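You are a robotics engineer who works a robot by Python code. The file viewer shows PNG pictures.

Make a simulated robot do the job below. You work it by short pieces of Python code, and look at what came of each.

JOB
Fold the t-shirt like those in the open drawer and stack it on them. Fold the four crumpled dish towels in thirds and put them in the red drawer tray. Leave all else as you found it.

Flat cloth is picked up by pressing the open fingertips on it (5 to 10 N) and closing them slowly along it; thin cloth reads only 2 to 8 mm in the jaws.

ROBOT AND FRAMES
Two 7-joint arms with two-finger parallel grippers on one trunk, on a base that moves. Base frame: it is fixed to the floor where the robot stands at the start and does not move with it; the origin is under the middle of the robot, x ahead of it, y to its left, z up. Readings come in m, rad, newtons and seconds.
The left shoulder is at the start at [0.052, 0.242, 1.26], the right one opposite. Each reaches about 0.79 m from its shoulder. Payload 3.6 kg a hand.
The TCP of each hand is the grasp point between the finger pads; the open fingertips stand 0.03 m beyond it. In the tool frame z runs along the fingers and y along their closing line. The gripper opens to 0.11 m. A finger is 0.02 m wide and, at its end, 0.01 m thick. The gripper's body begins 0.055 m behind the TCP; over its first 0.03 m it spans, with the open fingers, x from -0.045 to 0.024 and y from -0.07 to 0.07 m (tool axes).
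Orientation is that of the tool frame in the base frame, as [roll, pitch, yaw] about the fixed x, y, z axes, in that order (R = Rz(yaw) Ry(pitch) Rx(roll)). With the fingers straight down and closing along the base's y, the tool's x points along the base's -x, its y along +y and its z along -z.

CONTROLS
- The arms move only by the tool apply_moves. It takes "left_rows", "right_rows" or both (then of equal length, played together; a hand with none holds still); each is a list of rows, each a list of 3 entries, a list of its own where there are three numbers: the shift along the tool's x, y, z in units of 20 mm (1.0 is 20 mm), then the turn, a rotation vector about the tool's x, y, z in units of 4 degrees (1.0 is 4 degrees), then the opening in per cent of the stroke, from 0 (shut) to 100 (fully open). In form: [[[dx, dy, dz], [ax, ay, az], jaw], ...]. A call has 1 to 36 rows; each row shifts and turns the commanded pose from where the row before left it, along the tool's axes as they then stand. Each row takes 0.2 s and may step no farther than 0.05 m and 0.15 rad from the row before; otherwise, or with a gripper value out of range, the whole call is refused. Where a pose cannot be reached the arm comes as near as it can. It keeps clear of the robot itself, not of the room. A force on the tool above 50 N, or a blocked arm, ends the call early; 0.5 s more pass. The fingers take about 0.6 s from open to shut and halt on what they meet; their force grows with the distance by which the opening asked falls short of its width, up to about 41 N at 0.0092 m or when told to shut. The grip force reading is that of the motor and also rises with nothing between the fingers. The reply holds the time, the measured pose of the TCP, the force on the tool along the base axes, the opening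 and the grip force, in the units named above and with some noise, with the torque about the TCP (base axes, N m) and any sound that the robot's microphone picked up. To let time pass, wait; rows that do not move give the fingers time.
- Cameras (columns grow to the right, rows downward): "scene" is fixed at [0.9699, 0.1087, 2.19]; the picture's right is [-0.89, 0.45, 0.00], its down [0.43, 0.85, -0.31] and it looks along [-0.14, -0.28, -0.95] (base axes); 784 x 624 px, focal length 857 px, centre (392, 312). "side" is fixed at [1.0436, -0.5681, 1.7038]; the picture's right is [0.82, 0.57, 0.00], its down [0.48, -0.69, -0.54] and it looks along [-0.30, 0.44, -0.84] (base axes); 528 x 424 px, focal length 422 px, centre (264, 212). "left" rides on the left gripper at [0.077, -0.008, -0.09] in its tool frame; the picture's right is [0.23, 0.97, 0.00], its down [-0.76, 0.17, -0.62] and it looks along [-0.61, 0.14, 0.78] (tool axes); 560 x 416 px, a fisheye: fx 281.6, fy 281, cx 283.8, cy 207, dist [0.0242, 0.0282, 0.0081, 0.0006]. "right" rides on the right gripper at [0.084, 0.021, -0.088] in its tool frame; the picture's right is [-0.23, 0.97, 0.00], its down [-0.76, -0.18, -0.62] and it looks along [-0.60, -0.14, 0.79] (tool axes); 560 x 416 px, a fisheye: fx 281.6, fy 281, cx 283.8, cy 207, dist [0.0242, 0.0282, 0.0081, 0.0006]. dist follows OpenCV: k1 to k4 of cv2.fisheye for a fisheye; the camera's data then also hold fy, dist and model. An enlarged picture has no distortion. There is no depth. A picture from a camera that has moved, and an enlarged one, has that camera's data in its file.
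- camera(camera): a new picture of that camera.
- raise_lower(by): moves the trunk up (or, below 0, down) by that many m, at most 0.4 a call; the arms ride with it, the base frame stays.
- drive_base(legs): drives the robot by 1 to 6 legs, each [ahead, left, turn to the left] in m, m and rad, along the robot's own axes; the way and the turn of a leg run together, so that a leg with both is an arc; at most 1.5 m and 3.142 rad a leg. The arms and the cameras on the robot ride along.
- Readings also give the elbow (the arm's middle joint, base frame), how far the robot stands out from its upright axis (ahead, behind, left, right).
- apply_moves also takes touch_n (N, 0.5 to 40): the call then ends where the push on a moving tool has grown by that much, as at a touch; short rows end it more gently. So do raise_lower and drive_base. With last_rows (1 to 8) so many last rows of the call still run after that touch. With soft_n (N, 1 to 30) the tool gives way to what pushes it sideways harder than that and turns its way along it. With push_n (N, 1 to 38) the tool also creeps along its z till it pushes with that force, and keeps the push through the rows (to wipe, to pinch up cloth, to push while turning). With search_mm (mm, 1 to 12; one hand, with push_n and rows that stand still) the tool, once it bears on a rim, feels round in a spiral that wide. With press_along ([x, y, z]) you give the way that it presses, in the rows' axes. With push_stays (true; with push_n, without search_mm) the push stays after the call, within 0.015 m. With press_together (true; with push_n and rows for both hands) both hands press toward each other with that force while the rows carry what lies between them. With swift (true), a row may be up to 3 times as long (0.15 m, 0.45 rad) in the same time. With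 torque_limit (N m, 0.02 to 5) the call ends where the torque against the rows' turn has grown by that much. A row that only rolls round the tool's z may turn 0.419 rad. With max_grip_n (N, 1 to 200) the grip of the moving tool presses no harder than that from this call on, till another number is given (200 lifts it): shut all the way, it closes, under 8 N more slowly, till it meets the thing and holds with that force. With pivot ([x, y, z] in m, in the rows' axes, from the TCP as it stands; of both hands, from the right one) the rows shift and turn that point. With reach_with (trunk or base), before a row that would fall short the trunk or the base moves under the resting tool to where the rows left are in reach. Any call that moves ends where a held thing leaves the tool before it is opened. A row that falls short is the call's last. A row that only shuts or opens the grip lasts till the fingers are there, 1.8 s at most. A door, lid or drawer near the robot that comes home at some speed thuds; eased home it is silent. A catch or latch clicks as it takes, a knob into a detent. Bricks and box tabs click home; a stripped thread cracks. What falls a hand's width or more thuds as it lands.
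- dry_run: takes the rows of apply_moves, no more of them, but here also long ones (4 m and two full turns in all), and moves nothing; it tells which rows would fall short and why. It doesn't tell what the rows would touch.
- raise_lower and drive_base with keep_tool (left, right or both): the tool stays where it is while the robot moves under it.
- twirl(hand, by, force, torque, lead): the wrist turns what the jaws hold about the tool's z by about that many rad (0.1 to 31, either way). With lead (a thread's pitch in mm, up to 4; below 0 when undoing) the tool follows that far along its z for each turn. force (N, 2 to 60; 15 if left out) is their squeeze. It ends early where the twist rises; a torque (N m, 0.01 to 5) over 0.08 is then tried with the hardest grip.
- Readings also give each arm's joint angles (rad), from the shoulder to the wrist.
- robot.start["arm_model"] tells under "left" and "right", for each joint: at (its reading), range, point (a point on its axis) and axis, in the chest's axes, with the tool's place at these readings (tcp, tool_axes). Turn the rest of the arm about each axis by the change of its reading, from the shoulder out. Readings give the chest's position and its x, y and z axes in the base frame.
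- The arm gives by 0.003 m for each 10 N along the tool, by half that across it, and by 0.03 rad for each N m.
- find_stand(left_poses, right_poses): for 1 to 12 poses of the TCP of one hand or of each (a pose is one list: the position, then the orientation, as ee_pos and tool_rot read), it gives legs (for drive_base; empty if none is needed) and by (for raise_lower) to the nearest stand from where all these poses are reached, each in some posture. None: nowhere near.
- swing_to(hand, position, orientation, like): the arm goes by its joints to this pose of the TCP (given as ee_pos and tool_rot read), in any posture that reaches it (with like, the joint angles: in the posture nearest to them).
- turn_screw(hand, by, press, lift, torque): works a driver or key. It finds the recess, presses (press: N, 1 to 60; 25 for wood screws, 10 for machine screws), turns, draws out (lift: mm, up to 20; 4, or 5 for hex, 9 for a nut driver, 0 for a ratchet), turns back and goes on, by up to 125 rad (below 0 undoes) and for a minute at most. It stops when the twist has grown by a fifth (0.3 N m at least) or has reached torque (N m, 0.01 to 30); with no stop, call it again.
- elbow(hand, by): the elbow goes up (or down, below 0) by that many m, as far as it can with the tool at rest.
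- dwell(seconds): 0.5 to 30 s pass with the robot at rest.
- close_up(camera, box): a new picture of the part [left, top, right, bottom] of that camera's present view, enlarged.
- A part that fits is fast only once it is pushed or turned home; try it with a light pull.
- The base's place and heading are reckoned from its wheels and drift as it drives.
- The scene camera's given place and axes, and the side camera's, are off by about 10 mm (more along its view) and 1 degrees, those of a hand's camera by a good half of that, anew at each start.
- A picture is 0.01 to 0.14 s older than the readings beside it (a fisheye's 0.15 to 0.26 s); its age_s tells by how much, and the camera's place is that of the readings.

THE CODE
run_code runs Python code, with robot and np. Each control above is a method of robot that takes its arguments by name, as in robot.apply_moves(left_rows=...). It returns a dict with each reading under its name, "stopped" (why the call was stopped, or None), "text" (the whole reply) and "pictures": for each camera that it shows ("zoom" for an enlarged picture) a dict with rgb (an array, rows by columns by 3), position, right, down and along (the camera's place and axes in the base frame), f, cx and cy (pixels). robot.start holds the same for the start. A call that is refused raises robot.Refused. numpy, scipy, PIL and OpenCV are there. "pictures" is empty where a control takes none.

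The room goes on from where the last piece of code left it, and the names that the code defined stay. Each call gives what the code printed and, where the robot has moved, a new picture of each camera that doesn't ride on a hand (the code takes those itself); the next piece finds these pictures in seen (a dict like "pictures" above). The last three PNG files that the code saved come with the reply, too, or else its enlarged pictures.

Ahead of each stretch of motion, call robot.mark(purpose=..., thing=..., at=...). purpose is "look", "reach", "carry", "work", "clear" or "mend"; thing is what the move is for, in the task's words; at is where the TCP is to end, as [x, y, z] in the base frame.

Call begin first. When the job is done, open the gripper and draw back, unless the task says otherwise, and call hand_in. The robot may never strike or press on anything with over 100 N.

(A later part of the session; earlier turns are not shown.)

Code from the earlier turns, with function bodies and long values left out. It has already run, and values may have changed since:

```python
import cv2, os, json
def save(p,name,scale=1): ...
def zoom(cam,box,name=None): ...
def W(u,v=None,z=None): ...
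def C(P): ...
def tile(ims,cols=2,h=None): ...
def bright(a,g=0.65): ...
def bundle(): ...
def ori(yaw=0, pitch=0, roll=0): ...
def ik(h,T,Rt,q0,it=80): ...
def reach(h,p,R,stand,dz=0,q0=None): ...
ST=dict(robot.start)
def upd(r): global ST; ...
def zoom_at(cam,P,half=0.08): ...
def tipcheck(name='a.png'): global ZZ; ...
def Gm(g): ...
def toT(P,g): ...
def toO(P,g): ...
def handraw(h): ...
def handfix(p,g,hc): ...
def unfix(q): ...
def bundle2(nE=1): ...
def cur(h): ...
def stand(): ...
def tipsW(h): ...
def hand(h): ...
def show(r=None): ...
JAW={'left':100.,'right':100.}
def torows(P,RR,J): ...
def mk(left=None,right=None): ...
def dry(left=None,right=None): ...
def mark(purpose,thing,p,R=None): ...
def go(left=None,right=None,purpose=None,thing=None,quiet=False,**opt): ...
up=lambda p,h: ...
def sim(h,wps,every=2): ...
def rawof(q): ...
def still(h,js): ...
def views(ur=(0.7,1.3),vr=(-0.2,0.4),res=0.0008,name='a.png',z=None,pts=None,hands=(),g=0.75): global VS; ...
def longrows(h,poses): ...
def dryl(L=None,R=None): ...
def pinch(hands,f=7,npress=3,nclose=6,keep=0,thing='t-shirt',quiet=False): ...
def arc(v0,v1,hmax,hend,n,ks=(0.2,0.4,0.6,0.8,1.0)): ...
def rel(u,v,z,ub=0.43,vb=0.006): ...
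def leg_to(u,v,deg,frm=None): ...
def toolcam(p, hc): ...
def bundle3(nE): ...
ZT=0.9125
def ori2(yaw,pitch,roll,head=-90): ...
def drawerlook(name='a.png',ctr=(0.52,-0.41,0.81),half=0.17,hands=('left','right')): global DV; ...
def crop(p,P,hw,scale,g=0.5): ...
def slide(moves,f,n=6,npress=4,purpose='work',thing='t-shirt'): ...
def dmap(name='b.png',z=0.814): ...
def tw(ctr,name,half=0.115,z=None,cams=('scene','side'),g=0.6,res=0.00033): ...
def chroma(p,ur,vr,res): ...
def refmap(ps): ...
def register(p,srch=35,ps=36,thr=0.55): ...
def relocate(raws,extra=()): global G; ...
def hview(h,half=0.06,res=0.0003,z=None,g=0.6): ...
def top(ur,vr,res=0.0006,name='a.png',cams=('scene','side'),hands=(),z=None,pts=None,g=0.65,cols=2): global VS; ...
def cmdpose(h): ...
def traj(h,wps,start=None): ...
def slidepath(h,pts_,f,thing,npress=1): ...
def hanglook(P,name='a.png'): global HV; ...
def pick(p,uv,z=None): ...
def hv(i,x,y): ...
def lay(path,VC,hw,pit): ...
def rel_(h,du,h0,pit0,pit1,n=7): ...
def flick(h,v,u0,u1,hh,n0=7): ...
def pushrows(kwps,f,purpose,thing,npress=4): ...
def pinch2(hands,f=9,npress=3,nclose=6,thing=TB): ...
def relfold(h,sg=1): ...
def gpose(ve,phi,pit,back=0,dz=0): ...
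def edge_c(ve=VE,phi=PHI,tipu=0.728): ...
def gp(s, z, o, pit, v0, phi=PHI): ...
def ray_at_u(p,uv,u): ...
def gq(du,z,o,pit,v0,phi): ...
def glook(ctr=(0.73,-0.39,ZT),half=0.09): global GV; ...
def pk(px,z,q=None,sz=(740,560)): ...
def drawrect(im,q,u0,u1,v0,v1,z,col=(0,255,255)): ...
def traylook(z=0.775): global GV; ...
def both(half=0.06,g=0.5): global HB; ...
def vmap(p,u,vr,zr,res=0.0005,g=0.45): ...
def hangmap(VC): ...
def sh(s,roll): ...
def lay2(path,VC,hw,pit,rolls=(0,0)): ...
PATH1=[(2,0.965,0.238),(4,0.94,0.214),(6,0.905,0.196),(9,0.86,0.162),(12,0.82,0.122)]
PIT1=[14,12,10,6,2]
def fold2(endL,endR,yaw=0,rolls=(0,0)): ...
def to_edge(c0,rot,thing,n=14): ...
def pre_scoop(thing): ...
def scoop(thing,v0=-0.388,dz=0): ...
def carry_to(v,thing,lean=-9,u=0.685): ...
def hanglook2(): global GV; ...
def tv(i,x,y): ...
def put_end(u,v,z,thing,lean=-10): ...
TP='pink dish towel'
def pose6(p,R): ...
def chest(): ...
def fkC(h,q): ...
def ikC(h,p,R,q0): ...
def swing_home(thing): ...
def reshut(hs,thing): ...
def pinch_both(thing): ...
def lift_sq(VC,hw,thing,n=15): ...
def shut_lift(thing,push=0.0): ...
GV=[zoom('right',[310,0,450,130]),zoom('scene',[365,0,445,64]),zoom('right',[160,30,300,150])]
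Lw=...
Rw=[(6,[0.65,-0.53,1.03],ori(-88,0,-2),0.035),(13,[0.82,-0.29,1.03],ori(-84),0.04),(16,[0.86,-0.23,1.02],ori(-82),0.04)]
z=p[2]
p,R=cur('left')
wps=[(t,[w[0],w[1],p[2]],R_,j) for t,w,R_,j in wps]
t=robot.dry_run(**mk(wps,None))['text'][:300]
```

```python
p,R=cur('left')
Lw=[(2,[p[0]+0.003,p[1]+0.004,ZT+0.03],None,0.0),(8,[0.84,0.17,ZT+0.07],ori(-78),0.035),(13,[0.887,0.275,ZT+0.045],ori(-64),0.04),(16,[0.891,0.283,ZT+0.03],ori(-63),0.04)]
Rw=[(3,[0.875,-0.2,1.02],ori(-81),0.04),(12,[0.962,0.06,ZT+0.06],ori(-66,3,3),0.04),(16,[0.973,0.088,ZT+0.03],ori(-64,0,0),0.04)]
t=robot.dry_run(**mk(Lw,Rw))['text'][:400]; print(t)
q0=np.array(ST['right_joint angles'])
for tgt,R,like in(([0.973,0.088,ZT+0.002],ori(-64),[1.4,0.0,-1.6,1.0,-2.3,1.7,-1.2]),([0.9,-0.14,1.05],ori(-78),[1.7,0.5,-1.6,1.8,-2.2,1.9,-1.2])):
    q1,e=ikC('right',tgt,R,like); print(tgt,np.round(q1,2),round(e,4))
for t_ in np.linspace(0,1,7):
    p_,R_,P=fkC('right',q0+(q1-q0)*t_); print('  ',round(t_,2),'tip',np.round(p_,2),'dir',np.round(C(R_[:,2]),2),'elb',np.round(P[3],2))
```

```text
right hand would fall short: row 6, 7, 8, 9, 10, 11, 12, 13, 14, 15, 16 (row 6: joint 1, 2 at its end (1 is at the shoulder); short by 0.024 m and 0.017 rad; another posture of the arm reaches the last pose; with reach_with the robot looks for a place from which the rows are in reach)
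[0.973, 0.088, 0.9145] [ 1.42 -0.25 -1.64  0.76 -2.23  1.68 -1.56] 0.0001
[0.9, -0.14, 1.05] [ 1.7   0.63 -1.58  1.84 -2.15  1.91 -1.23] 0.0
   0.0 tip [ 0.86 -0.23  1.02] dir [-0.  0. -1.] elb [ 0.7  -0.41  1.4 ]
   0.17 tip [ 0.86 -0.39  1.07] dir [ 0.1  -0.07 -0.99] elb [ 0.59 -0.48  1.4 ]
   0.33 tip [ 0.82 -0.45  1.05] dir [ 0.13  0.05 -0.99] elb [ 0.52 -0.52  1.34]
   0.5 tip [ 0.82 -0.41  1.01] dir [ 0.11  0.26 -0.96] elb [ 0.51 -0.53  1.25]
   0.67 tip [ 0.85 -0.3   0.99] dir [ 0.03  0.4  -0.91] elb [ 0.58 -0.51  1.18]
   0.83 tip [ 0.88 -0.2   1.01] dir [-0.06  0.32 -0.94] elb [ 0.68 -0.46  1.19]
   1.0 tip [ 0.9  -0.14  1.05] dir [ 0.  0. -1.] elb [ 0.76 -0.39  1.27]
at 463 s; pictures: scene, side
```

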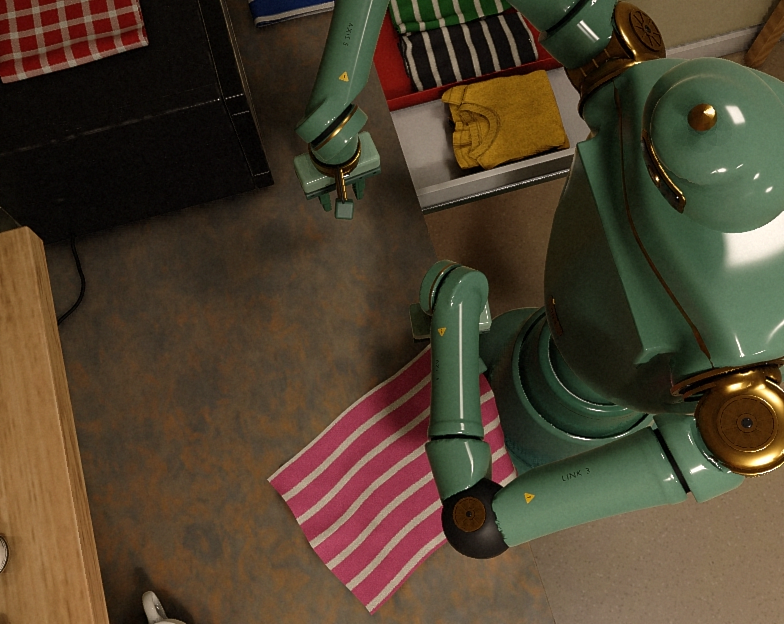

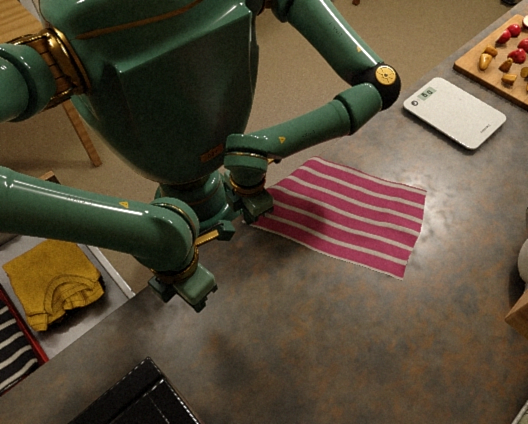

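```python
def handpts(p,R):
    tcp=W(p)-0.03*R[:,2]
    L=[[x,y,z] for x in(-0.045,0.024) for y in(-0.07,0.07) for z in(-0.055,-0.115)]+[[0.105,0.021,-0.088],[0,0.03,0.03],[0,-0.03,0.03]]
    return np.array([C(tcp+R@np.array(l)) for l in L])
def dbox(P): 
    d=np.maximum(0,np.c_[0.955-P[:,0],P[:,1]+0.345,P[:,2]-1.2]); return np.linalg.norm(d,axis=1).min()
p0=cur('right')[0]
for tgt,R,like in(([0.9,-0.14,1.05],ori(-78),[1.7,0.5,-1.6,1.8,-2.2,1.9,-1.2]),([0.82,-0.18,1.05],ori(-78),[1.6,0.8,-1.6,2.1,-2.2,1.9,-1.0]),([0.84,-0.1,1.05],ori(-78),[1.6,0.6,-1.6,2.0,-2.2,1.9,-1.0]),([0.84,-0.1,1.05],ori(-78),[1.2,0.6,-1.3,2.0,-2.4,2.1,-1.0]),([0.80,-0.25,1.06],ori(-78),[1.4,1.1,-1.4,2.2,-2.2,1.9,-1.2]),([0.9,-0.04,1.02],ori(-72),[1.4,0.2,-1.5,1.6,-2.3,1.9,-1.2])):
    q1,e=ikC('right',tgt,R,like); dm=9;dev=0;zm=9;dw=9
    for t_ in np.linspace(0,1,25):
        p_,R_,P=fkC('right',q0+(q1-q0)*t_); H=handpts(p_,R_); dm=min(dm,dbox(H)); dw=min(dw,dbox(P[5:6])-0.06); zm=min(zm,H[:,2].min())
        s=np.clip((p_-p0)@(tgt-p0)/np.sum((tgt-p0)**2),0,1); dev=max(dev,np.linalg.norm(p_-p0-s*(tgt-p0)))
    print(tgt,np.round(q1,2),round(e,4),'micro',round(dm,3),round(dw,3),'dev',round(dev,3),'zmin',round(zm,3))
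```

```text
[0.9, -0.14, 1.05] [ 1.7   0.63 -1.58  1.84 -2.15  1.91 -1.23] 0.0 micro 0.022 0.021 dev 0.224 zmin 0.985
[0.82, -0.18, 1.05] [ 1.69  0.86 -1.57  2.2  -2.16  1.93 -1.11] 0.0 micro 0.031 0.076 dev 0.206 zmin 1.009
[0.84, -0.1, 1.05] [ 1.68  0.58 -1.55  2.05 -2.18  1.94 -0.99] 0.0 micro 0.03 0.056 dev 0.201 zmin 0.992
[0.84, -0.1, 1.05] [ 1.48  0.56 -1.33  2.05 -2.42  2.21 -1.15] 0.0003 micro 0.03 0.057 dev 0.21 zmin 0.982
[0.8, -0.25, 1.06] [ 1.58  1.11 -1.4   2.28 -2.23  2.06 -1.35] 0.0001 micro 0.03 0.079 dev 0.182 zmin 1.022
[0.9, -0.04, 1.02] [ 1.56  0.33 -1.5   1.7  -2.32  1.98 -1.23] 0.0002 micro 0.018 0.01 dev 0.227 zmin 0.94
at 463 s; pictures: none, as the robot has not moved
```

```python
Rw=[(6,[0.79,-0.25,1.035],ori(-82),0.04),(16,[0.79,-0.25,1.035],ori(-82),0.04)]
t=robot.dry_run(**mk(Lw,Rw))['text'][:400]; print(t)
if 'every row' in t:
    kw=mk(Lw,Rw); mark('reach',TP,Lw[-1][1],Lw[-1][2]); go(Lw,Rw)
    q0=np.array(ST['right_joint angles']); p0=cur('right')[0]
    for tgt,R,like in(([0.9,-0.14,1.05],ori(-78),[1.7,0.5,-1.6,1.8,-2.2,1.9,-1.2]),([0.84,-0.1,1.05],ori(-78),[1.6,0.6,-1.6,2.0,-2.2,1.9,-1.0]),([0.87,-0.12,1.05],ori(-78),[1.7,0.6,-1.6,2.0,-2.2,1.9,-1.0]),([0.9,-0.04,1.03],ori(-72),[1.6,0.2,-1.6,1.6,-2.2,1.9,-1.2])):
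        q1,e=ikC('right',tgt,R,like); dm=9;dev=0;zm=9;dw=9
        for t_ in np.linspace(0,1,25):
            p_,R_,P=fkC('right',q0+(q1-q0)*t_); H=handpts(p_,R_); dm=min(dm,dbox(H)); dw=min(dw,dbox(P[5:6])-0.06); zm=min(zm,H[:,2].min())
            s=np.clip((p_-p0)@(tgt-p0)/np.sum((tgt-p0)**2),0,1); dev=max(dev,np.linalg.norm(p_-p0-s*(tgt-p0)))
        print(tgt,np.round(q1,2),round(e,4),'micro',round(dm,3),round(dw,3),'dev',round(dev,3),'zmin',round(zm,3))
```

```text
every row is in reach
t 466.5 stopped: None stand [ 0.461  0.027 -3.022] chest z 1.2604
  left tip [0.8904 0.283  0.9416] dir [-0.01 -0.   -1.  ] x [-0.46  0.89  0.  ] open 0.04 grip 0.0 F [-0.3  0.1  0.6] elb [0.71 0.51 1.21] q [ 1.4  1.  -1.5  2.   1.9 -1.7  0.4]
  right tip [ 0.79   -0.2498  1.0348] dir [ 0.  0. -1.] x [-0.14  0.99  0.  ] open 0.0396 grip 0.0 F [ 0.  -0.2  0. ] elb [ 0.64 -0.45  1.41] q [-0.6  2.3  0.5  2.3 -1.7  1.2 -1. ]
[0.9, -0.14, 1.05] [ 1.7   0.63 -1.58  1.84 -2.15  1.91 -1.23] 0.0 micro 0.033 0.037 dev 0.135 zmin 0.998
[0.84, -0.1, 1.05] [ 1.67  0.58 -1.55  2.05 -2.18  1.94 -0.99] 0.0 micro 0.076 0.077 dev 0.113 zmin 1.006
[0.87, -0.12, 1.05] [ 1.71  0.61 -1.59  1.95 -2.14  1.9  -1.1 ] 0.0 micro 0.056 0.059 dev 0.123 zmin 1.004
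[0.9, -0.04, 1.03] [ 1.64  0.34 -1.57  1.7  -2.2   1.9  -1.18] 0.0 micro 0.034 0.03 dev 0.133 zmin 0.972
at 466 s; pictures: scene, side
```

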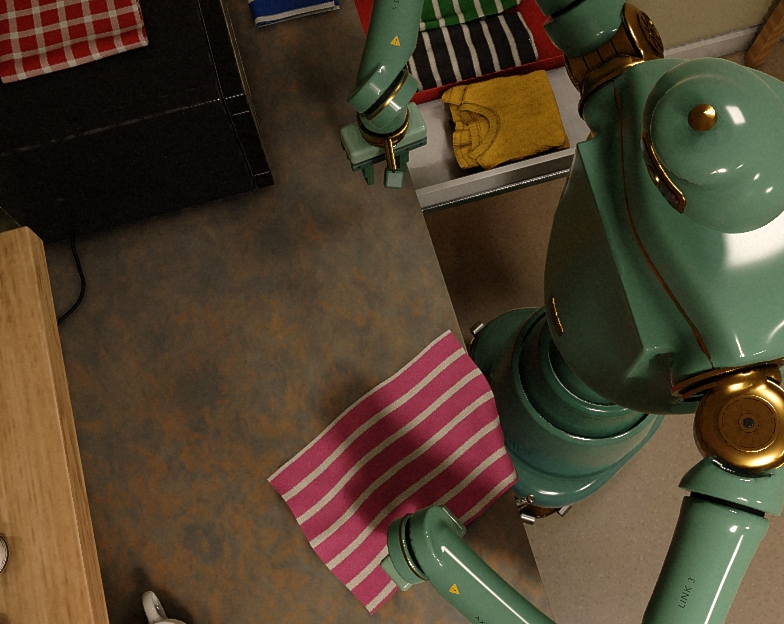

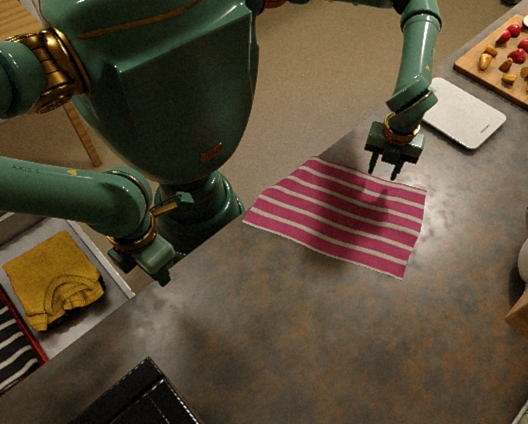

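```python
tgt,R=[0.84,-0.1,1.05],ori(-78); P6=pose6(tgt,R); mark('reach',TP,tgt,R)
r=upd(robot.swing_to(hand='right',position=P6[:3],orientation=P6[3:],like=[1.67,0.58,-1.55,2.05,-2.18,1.94,-0.99])); show(r)
Rw=[(7,[0.955,0.06,ZT+0.06],ori(-66,2,2),0.04),(10,[0.973,0.088,ZT+0.03],ori(-64,0,0),0.04)]
t=robot.dry_run(**mk(None,Rw+[(13,[0.973,0.088,ZT-0.002],None,None)]))['text'][:400]; print(t)
if 'every row' in t and not r['stopped']:
    go(None,Rw,'reach',TP); both(0.075,g=0.6)
```

```text
t 470.6 stopped: None stand [ 0.461  0.027 -3.022] chest z 1.2613
  left tip [0.8902 0.2834 0.9419] dir [-0.01 -0.   -1.  ] x [-0.46  0.89  0.  ] open 0.04 grip 0.0 F [-0.3  0.2  0.3] elb [0.71 0.51 1.21] q [ 1.4  1.  -1.5  2.   1.9 -1.7  0.4]
  right tip [ 0.8403 -0.1005  1.0496] dir [-0. -0. -1.] x [-0.2   0.98 -0.  ] open 0.0396 grip 0.0 F [ 0.1 -0.2 -0.1] elb [ 0.76 -0.38  1.26] q [ 1.7  0.6 -1.6  2.1 -2.2  1.9 -1. ]
every row is in reach
t 473.0 stopped: None stand [ 0.461  0.027 -3.022] chest z 1.2613
  left tip [0.8902 0.2833 0.9421] dir [-0.01 -0.   -1.  ] x [-0.46  0.89  0.  ] open 0.04 grip 0.0 F [-0.2  0.4  0.7] elb [0.71 0.51 1.21] q [ 1.4  1.  -1.5  2.   1.9 -1.7  0.4]
  right tip [0.972  0.0888 0.943 ] dir [ 0.  0. -1.] x [-0.44  0.9   0.  ] open 0.0396 grip 0.1 F [-0.3  0.   0. ] elb [ 0.79 -0.14  1.21] q [ 1.5 -0.2 -1.7  0.8 -2.1  1.7 -1.5]
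at 473 s; pictures: scene, side, b.png
```

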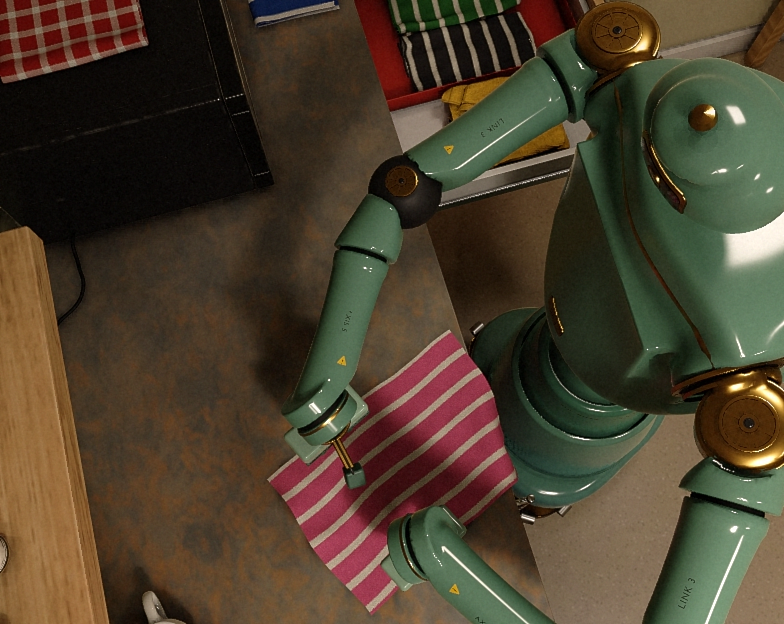

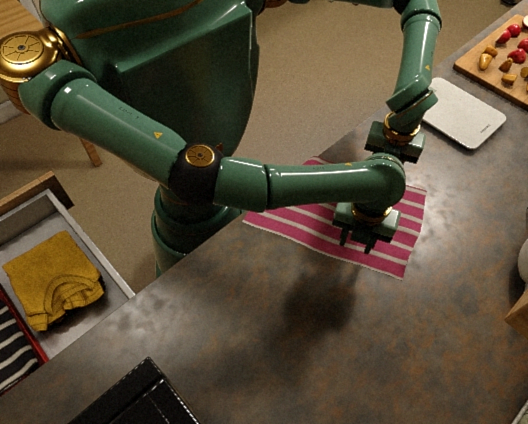

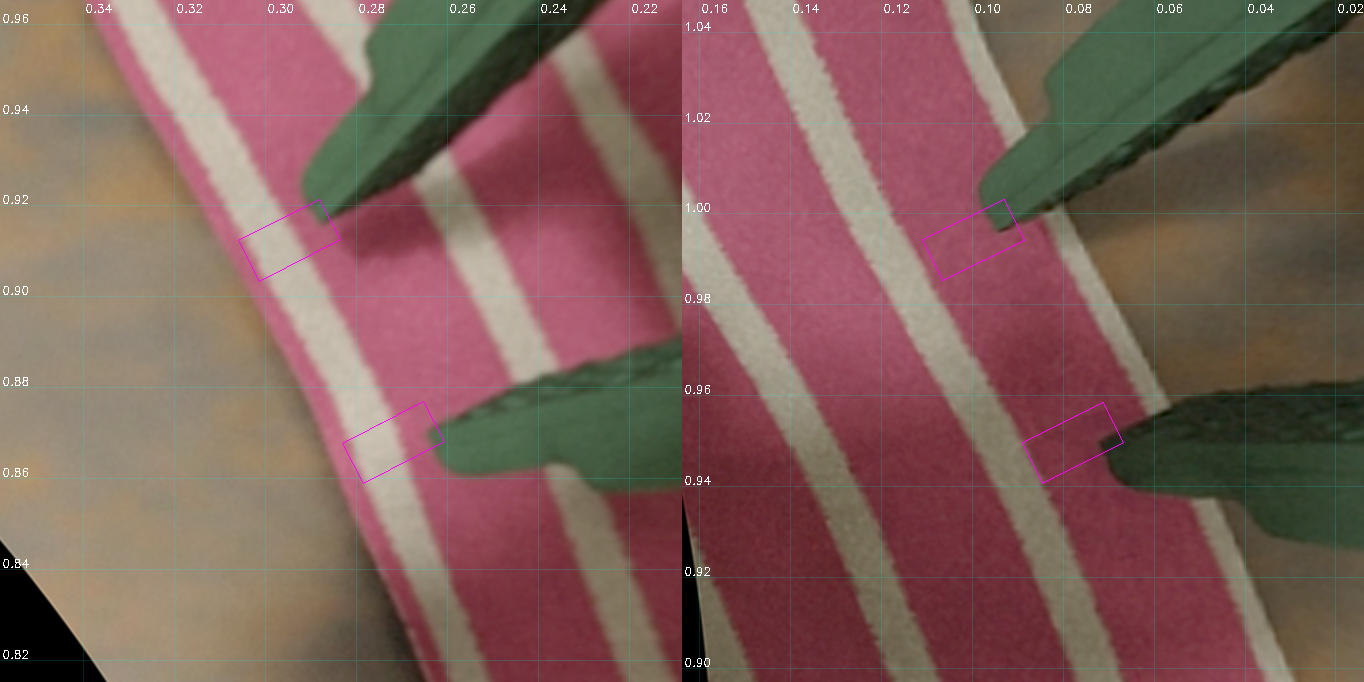

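```python
def pinch3(hands,thing,f=9):
    kw={}
    for h in hands:
        J=JAW[h]; js=[J*0.84,J*0.68,J*0.52,J*0.36,0,0,0]
        kw[h+'_rows']=still(h,[J]*3)+[[[0,0.03*(-1)**i,0],[0,0,0],float(j)] for i,j in enumerate(js)]; mark('work',thing,cur(h)[0],cur(h)[1])
    r=upd(robot.apply_moves(**kw,push_n=f))
    for h in hands: JAW[h]=0.
    show(r); return all(ST[h+'_opening']>0.0007 and ST[h+'_grip_force']>15 for h in hands)
go([(4,[0.890,0.282,ZT+0.002],ori(-63),0.04)],[(4,[0.974,0.085,ZT+0.003],ori(-64),0.04)],'reach',TP,quiet=True)
ok=pinch3(('left','right'),TP); print(ok)
if ok:
    VC=-0.02; hw=0.1075
    r=lift_sq(VC,hw,TP,16)
    GV=[zoom_at('side',W([0.965,VC,1.06]),0.18),zoom('left',[170,0,390,240])]
    save(tile([cv2.resize(bright(q,0.5),(740,560)) for q in GV]),'a.png')
```

```text
t 477.6 stopped: None stand [ 0.461  0.027 -3.022] chest z 1.2611
  left tip [0.8897 0.2812 0.9117] dir [ 0. -0. -1.] x [-0.45  0.89 -0.  ] open 0.0024 grip 41.2 F [-1.8 -0.6  9.1] elb [0.71 0.5  1.19] q [ 1.3  1.  -1.5  1.9  1.8 -1.7  0.4]
  right tip [0.9741 0.0858 0.9125] dir [ 0.  0. -1.] x [-0.44  0.9   0.  ] open 0.002 grip 40.7 F [ 0.7 -0.4  6.9] elb [ 0.79 -0.13  1.19] q [ 1.4 -0.2 -1.7  0.8 -2.1  1.6 -1.5]
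True
0.1064 23.3 -63 -64 every row is in reach
t 481.6 stopped: None stand [ 0.461  0.027 -3.022] chest z 1.2589
  left tip [0.9636 0.0871 1.1727] dir [ 0.24  0.   -0.97] x [0. 1. 0.] open 0.0024 grip 40.9 F [-0.5 -0.3  0.5] elb [0.82 0.35 1.33] q [ 1.9  0.4 -1.4  1.7  2.3 -2.1  0.4]
  right tip [ 0.9632 -0.1275  1.1726] dir [ 0.23  0.   -0.97] x [0. 1. 0.] open 0.002 grip 40.8 F [-0.   0.5 -0.2] elb [ 0.75 -0.37  1.34] q [ 2.   0.5 -1.6  1.7 -2.1  1.9 -1.1]
at 482 s; pictures: scene, side, a.png
```

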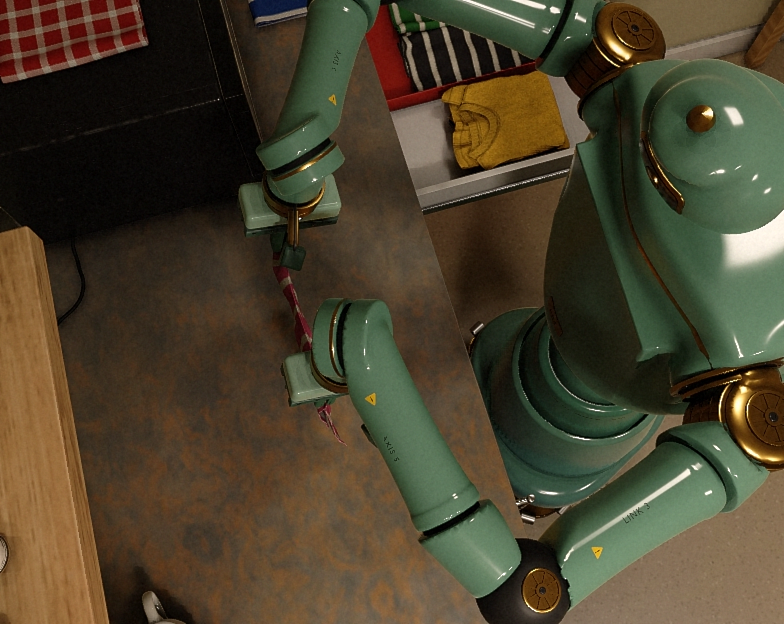

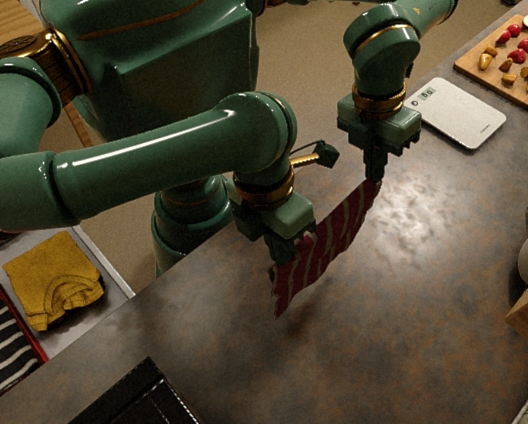

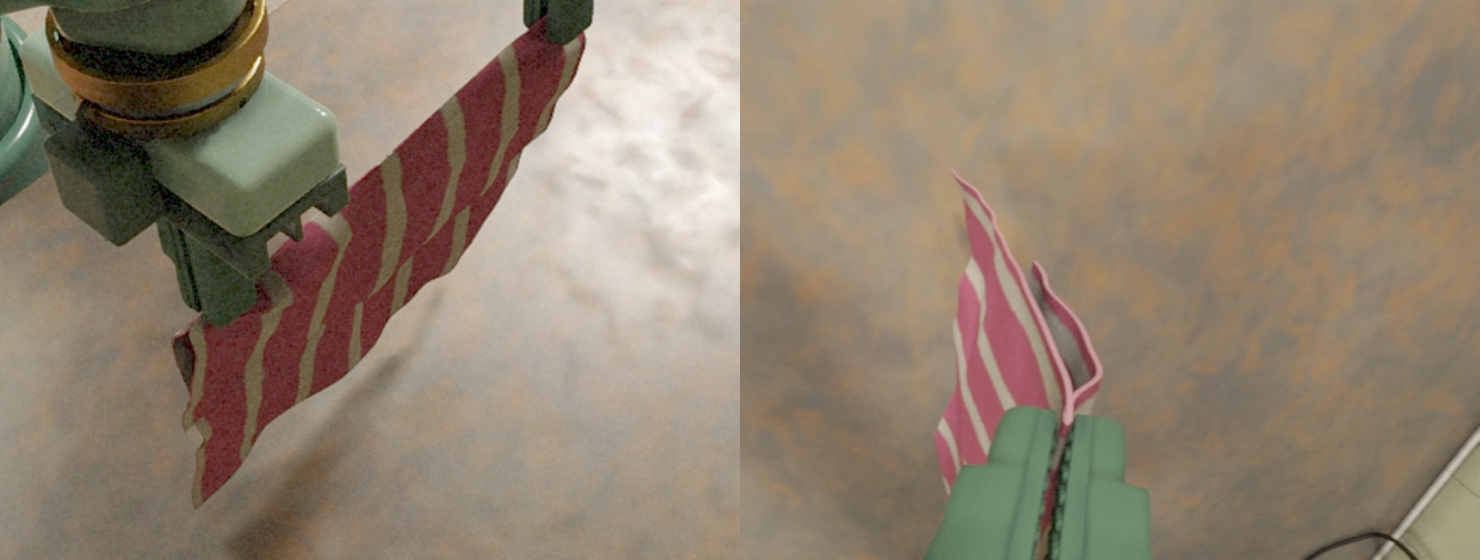

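```python
Lw,Rw=lay2(PATH1,VC,hw,PIT1)
t=robot.dry_run(**mk(Lw,Rw))['text'][:400]; print(t)
if 'every row' in t:
    go(Lw,Rw,'work',TP); top((0.76,1.04),(VC-0.18,VC+0.18),0.0005,g=0.55)
```

```text
every row is in reach
t 485.5 stopped: None stand [ 0.461  0.027 -3.022] chest z 1.2607
  left tip [0.8192 0.0875 1.0339] dir [ 0.04 -0.   -1.  ] x [-0.  1. -0.] open 0.0024 grip 41.3 F [-0.3 -1.2  0.6] elb [0.82 0.38 1.26] q [ 1.6  0.5 -1.6  2.2  2.1 -1.9  0.7]
  right tip [ 0.8202 -0.1284  1.0343] dir [ 0.04  0.   -1.  ] x [-0.  1.  0.] open 0.0016 grip 41.3 F [0.  1.2 0. ] elb [ 0.74 -0.41  1.26] q [ 1.7  0.7 -1.6  2.2 -2.2  1.9 -0.7]
at 486 s; pictures: scene, side, a.png
```

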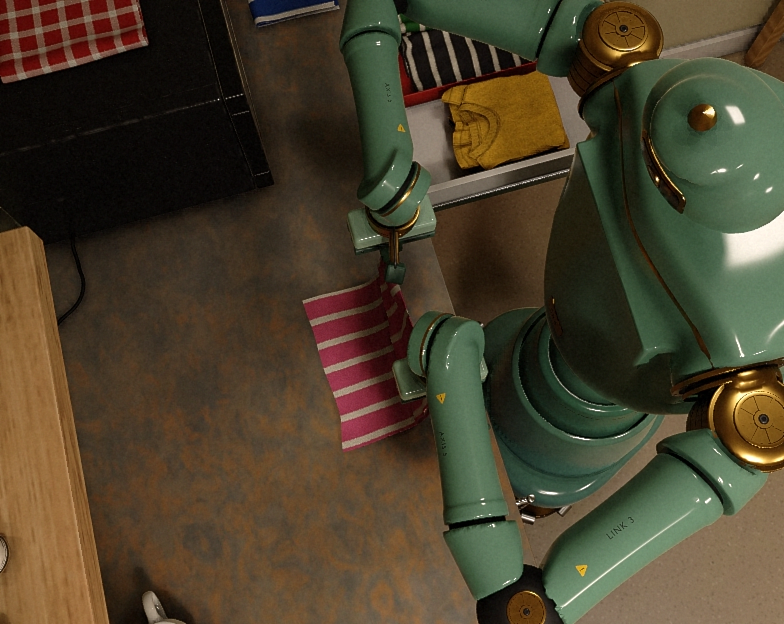

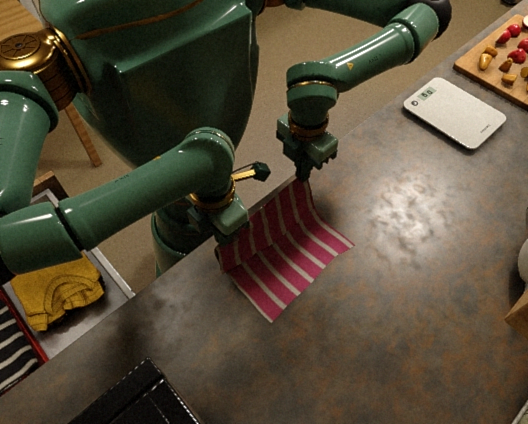

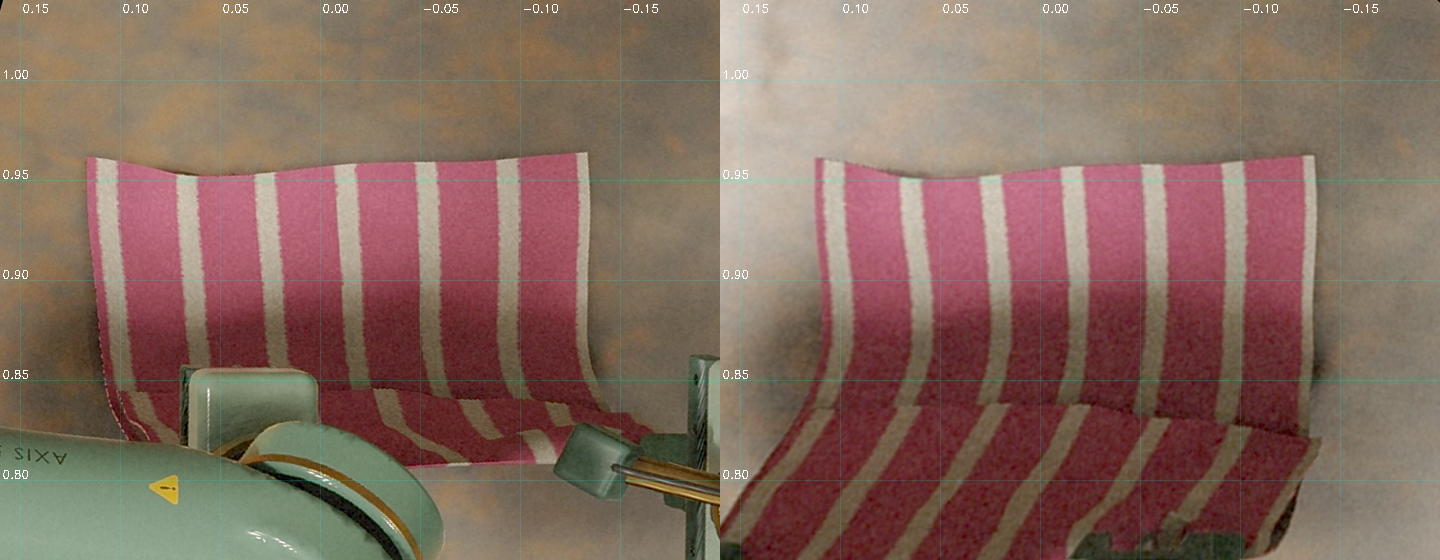

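```python
Lw,Rw=fold2((0.945,0.100),(0.946,-0.114),0)
t=robot.dry_run(**mk(Lw,Rw))['text'][:400]; print(t)
if 'every row' in t:
    r=go(Lw,Rw,'work',TP,quiet=True)
    Lw=relfold('left')+[(20,[0.82,0.28,ZT+0.16],ori(-90,0),0.08)]
    Rw=relfold('right')+[(20,[0.901,-0.01,ZT+0.03],ori(0,0),0.105)]
    t=robot.dry_run(**mk(Lw,Rw))['text'][:400]; print(t)
    if 'every row' in t and not r['stopped']:
        go(Lw,Rw,'clear',TP); top((0.78,1.02),(VC-0.17,VC+0.19),0.0005,g=0.55,hands=('right',))
```

```text
every row is in reach
every row is in reach
t 493.3 stopped: None stand [ 0.461  0.027 -3.022] chest z 1.2593
  left tip [0.8197 0.2798 1.0725] dir [ 0. -0. -1.] x [-0.01  1.   -0.  ] open 0.0804 grip 0.0 F [-0.6  0.3  0.6] elb [0.68 0.53 1.27] q [ 1.7  1.2 -1.5  2.3  2.3 -2.   0.3]
  right tip [ 0.9011 -0.011   0.9424] dir [-0.  0. -1.] x [-1. -0.  0.] open 0.1048 grip 0.1 F [-0.1 -0.4 -0.1] elb [ 0.8  -0.27  1.24] q [ 1.6  0.2 -1.8  1.6 -2.1  1.5 -2.3]
at 493 s; pictures: scene, side, a.png
```

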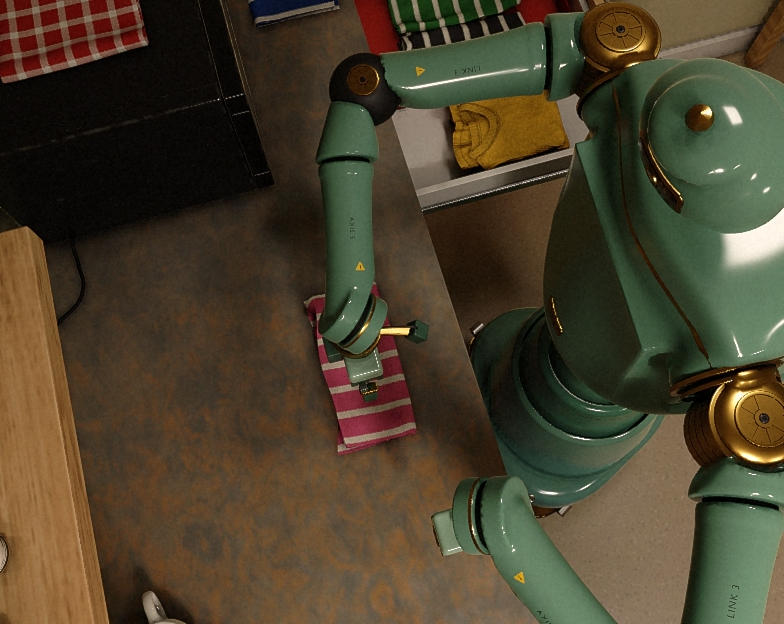

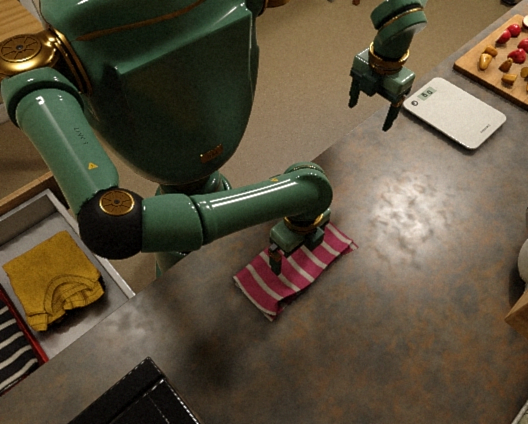

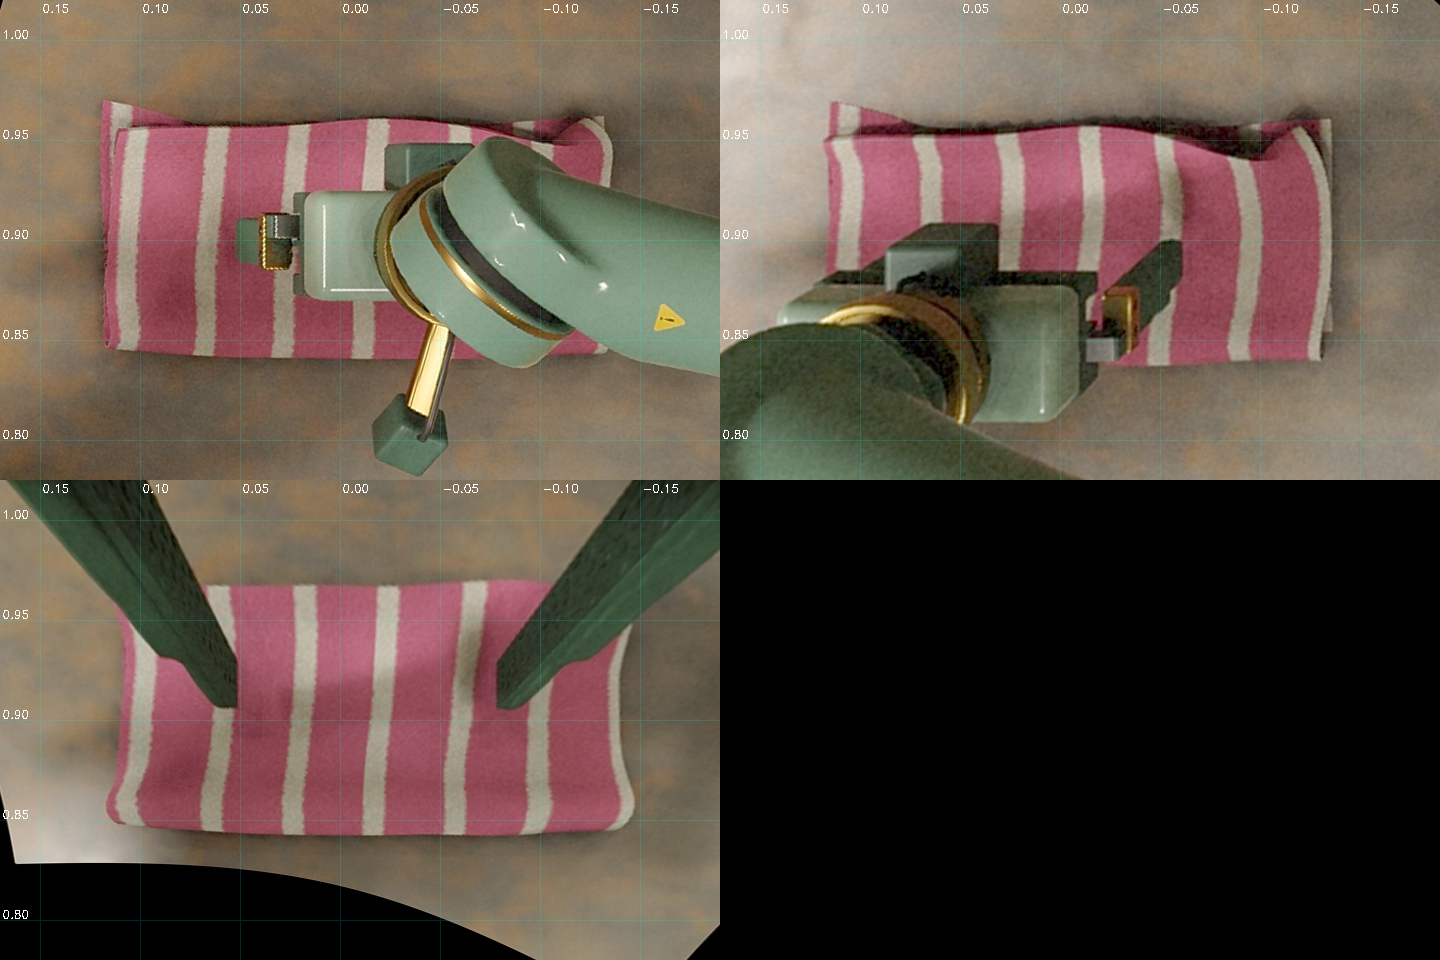

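```python
r=to_edge((0.901,-0.009),0,TP,13)
if r and not r['stopped']: pre_scoop(TP)
```

```text
t 498.0 stopped: None stand [ 0.461  0.027 -3.022] chest z 1.2596
  left tip [0.819  0.2805 1.073 ] dir [ 0. -0. -1.] x [-0.01  1.   -0.  ] open 0.0804 grip 0.1 F [-0.5  0.3  0.6] elb [0.68 0.53 1.27] q [ 1.7  1.2 -1.5  2.3  2.3 -2.   0.3]
  right tip [ 0.8011 -0.3319  0.9144] dir [-0.  0. -1.] x [-0.62  0.79  0.  ] open 0.1048 grip 0.0 F [0.1 1.3 6.7] elb [ 0.6  -0.51  1.24] q [ 1.6  1.3 -1.9  2.1 -2.2  1.4 -1.8]
t 501.2 stopped: None stand [ 0.461  0.027 -3.022] chest z 1.2591
  left tip [0.8195 0.2801 1.073 ] dir [ 0. -0. -1.] x [-0.01  1.   -0.  ] open 0.0804 grip 0.0 F [-0.4  0.2  0.6] elb [0.68 0.53 1.27] q [ 1.7  1.2 -1.5  2.3  2.3 -2.   0.3]
  right tip [ 0.7081 -0.4043  0.9202] dir [ 0.53  0.41 -0.74] x [-0.62  0.79 -0.  ] open 0.1 grip 0.0 F [ 0.  -0.2  0. ] elb [ 0.33 -0.48  1.21] q [ 1.8  2.2 -2.3  2.2 -1.5  0.7 -2.8]
at 501 s; pictures: scene, side, a.png
```

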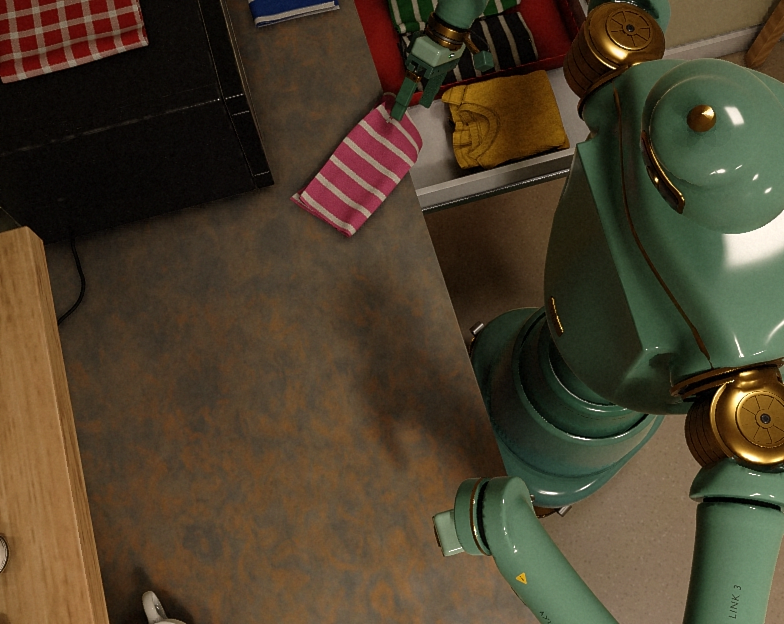

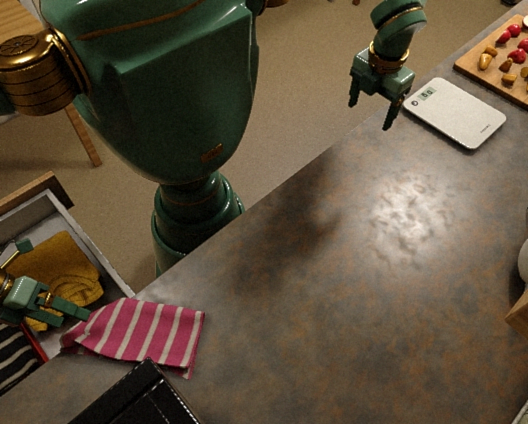

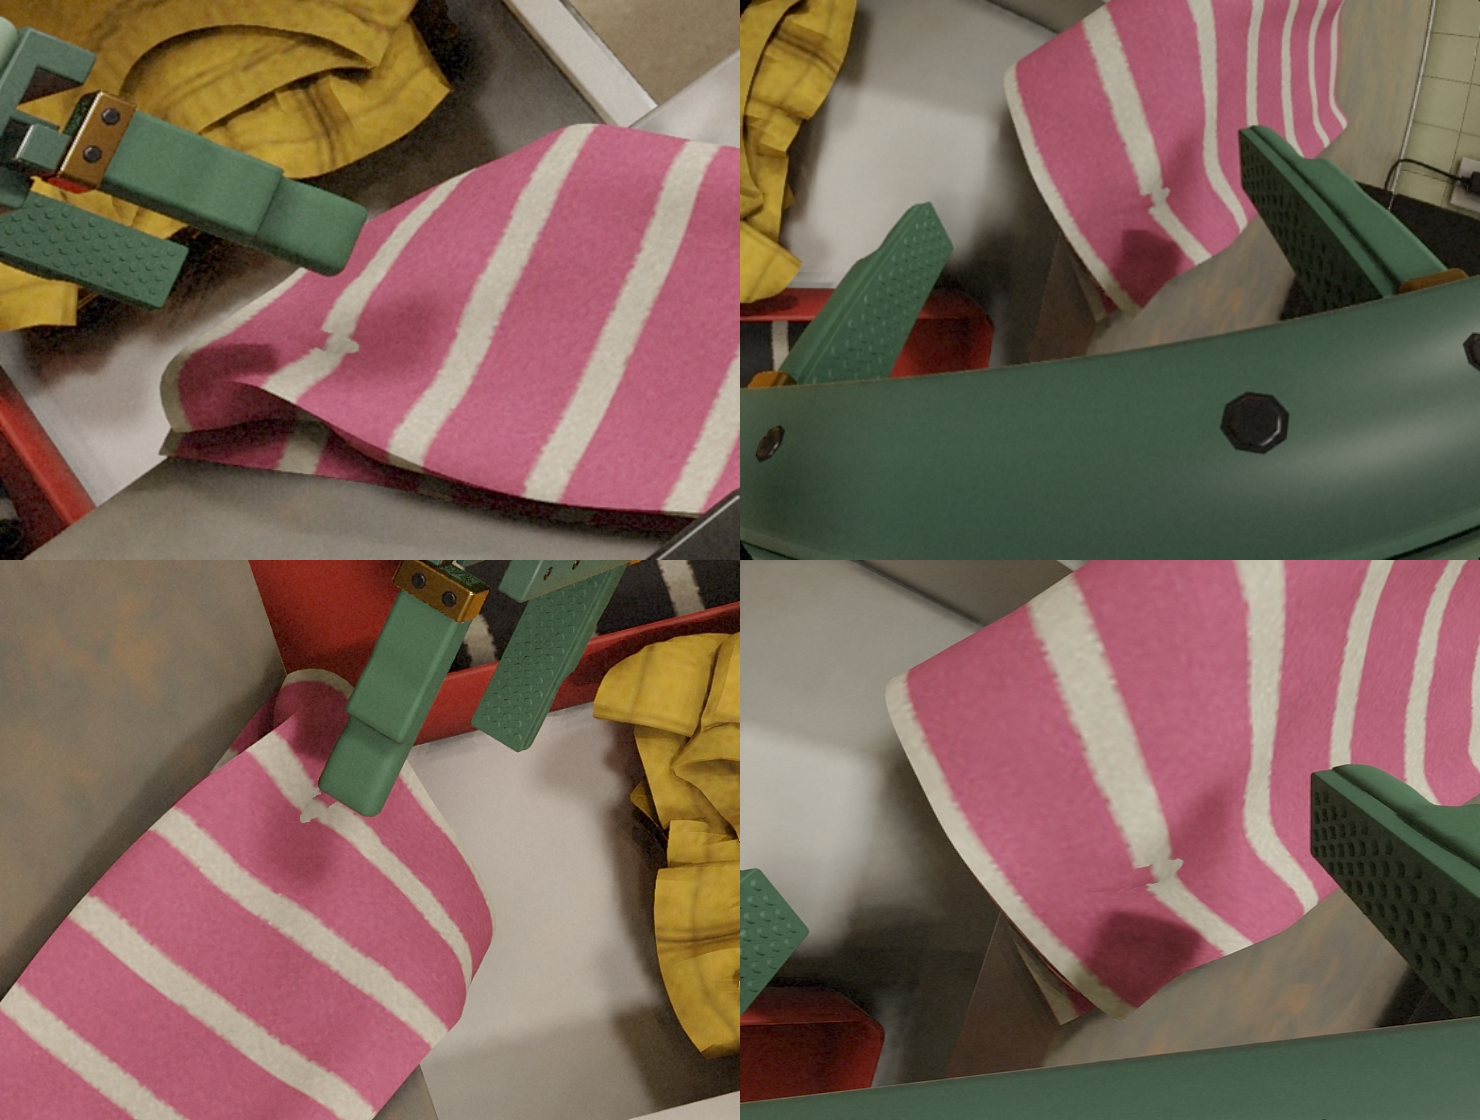

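```python
r=scoop(TP)
```

```text
t 505.1 stopped: None stand [ 0.461  0.027 -3.022] chest z 1.2592
  left tip [0.8194 0.2797 1.0728] dir [ 0. -0. -1.] x [-0.01  1.   -0.  ] open 0.0804 grip 0.1 F [-0.3  0.   0.5] elb [0.68 0.53 1.27] q [ 1.7  1.2 -1.5  2.3  2.3 -2.   0.3]
  right tip [ 0.7529 -0.3809  0.9421] dir [ 0.72  0.33 -0.61] x [-0.42  0.91  0.  ] open 0.0452 grip 0.1 F [-0.1 -0.4  0.2] elb [ 0.37 -0.5   1.26] q [ 1.5  2.  -2.2  2.3 -1.1  0.1 -2.7]
at 505 s; pictures: scene, side, a.png
```

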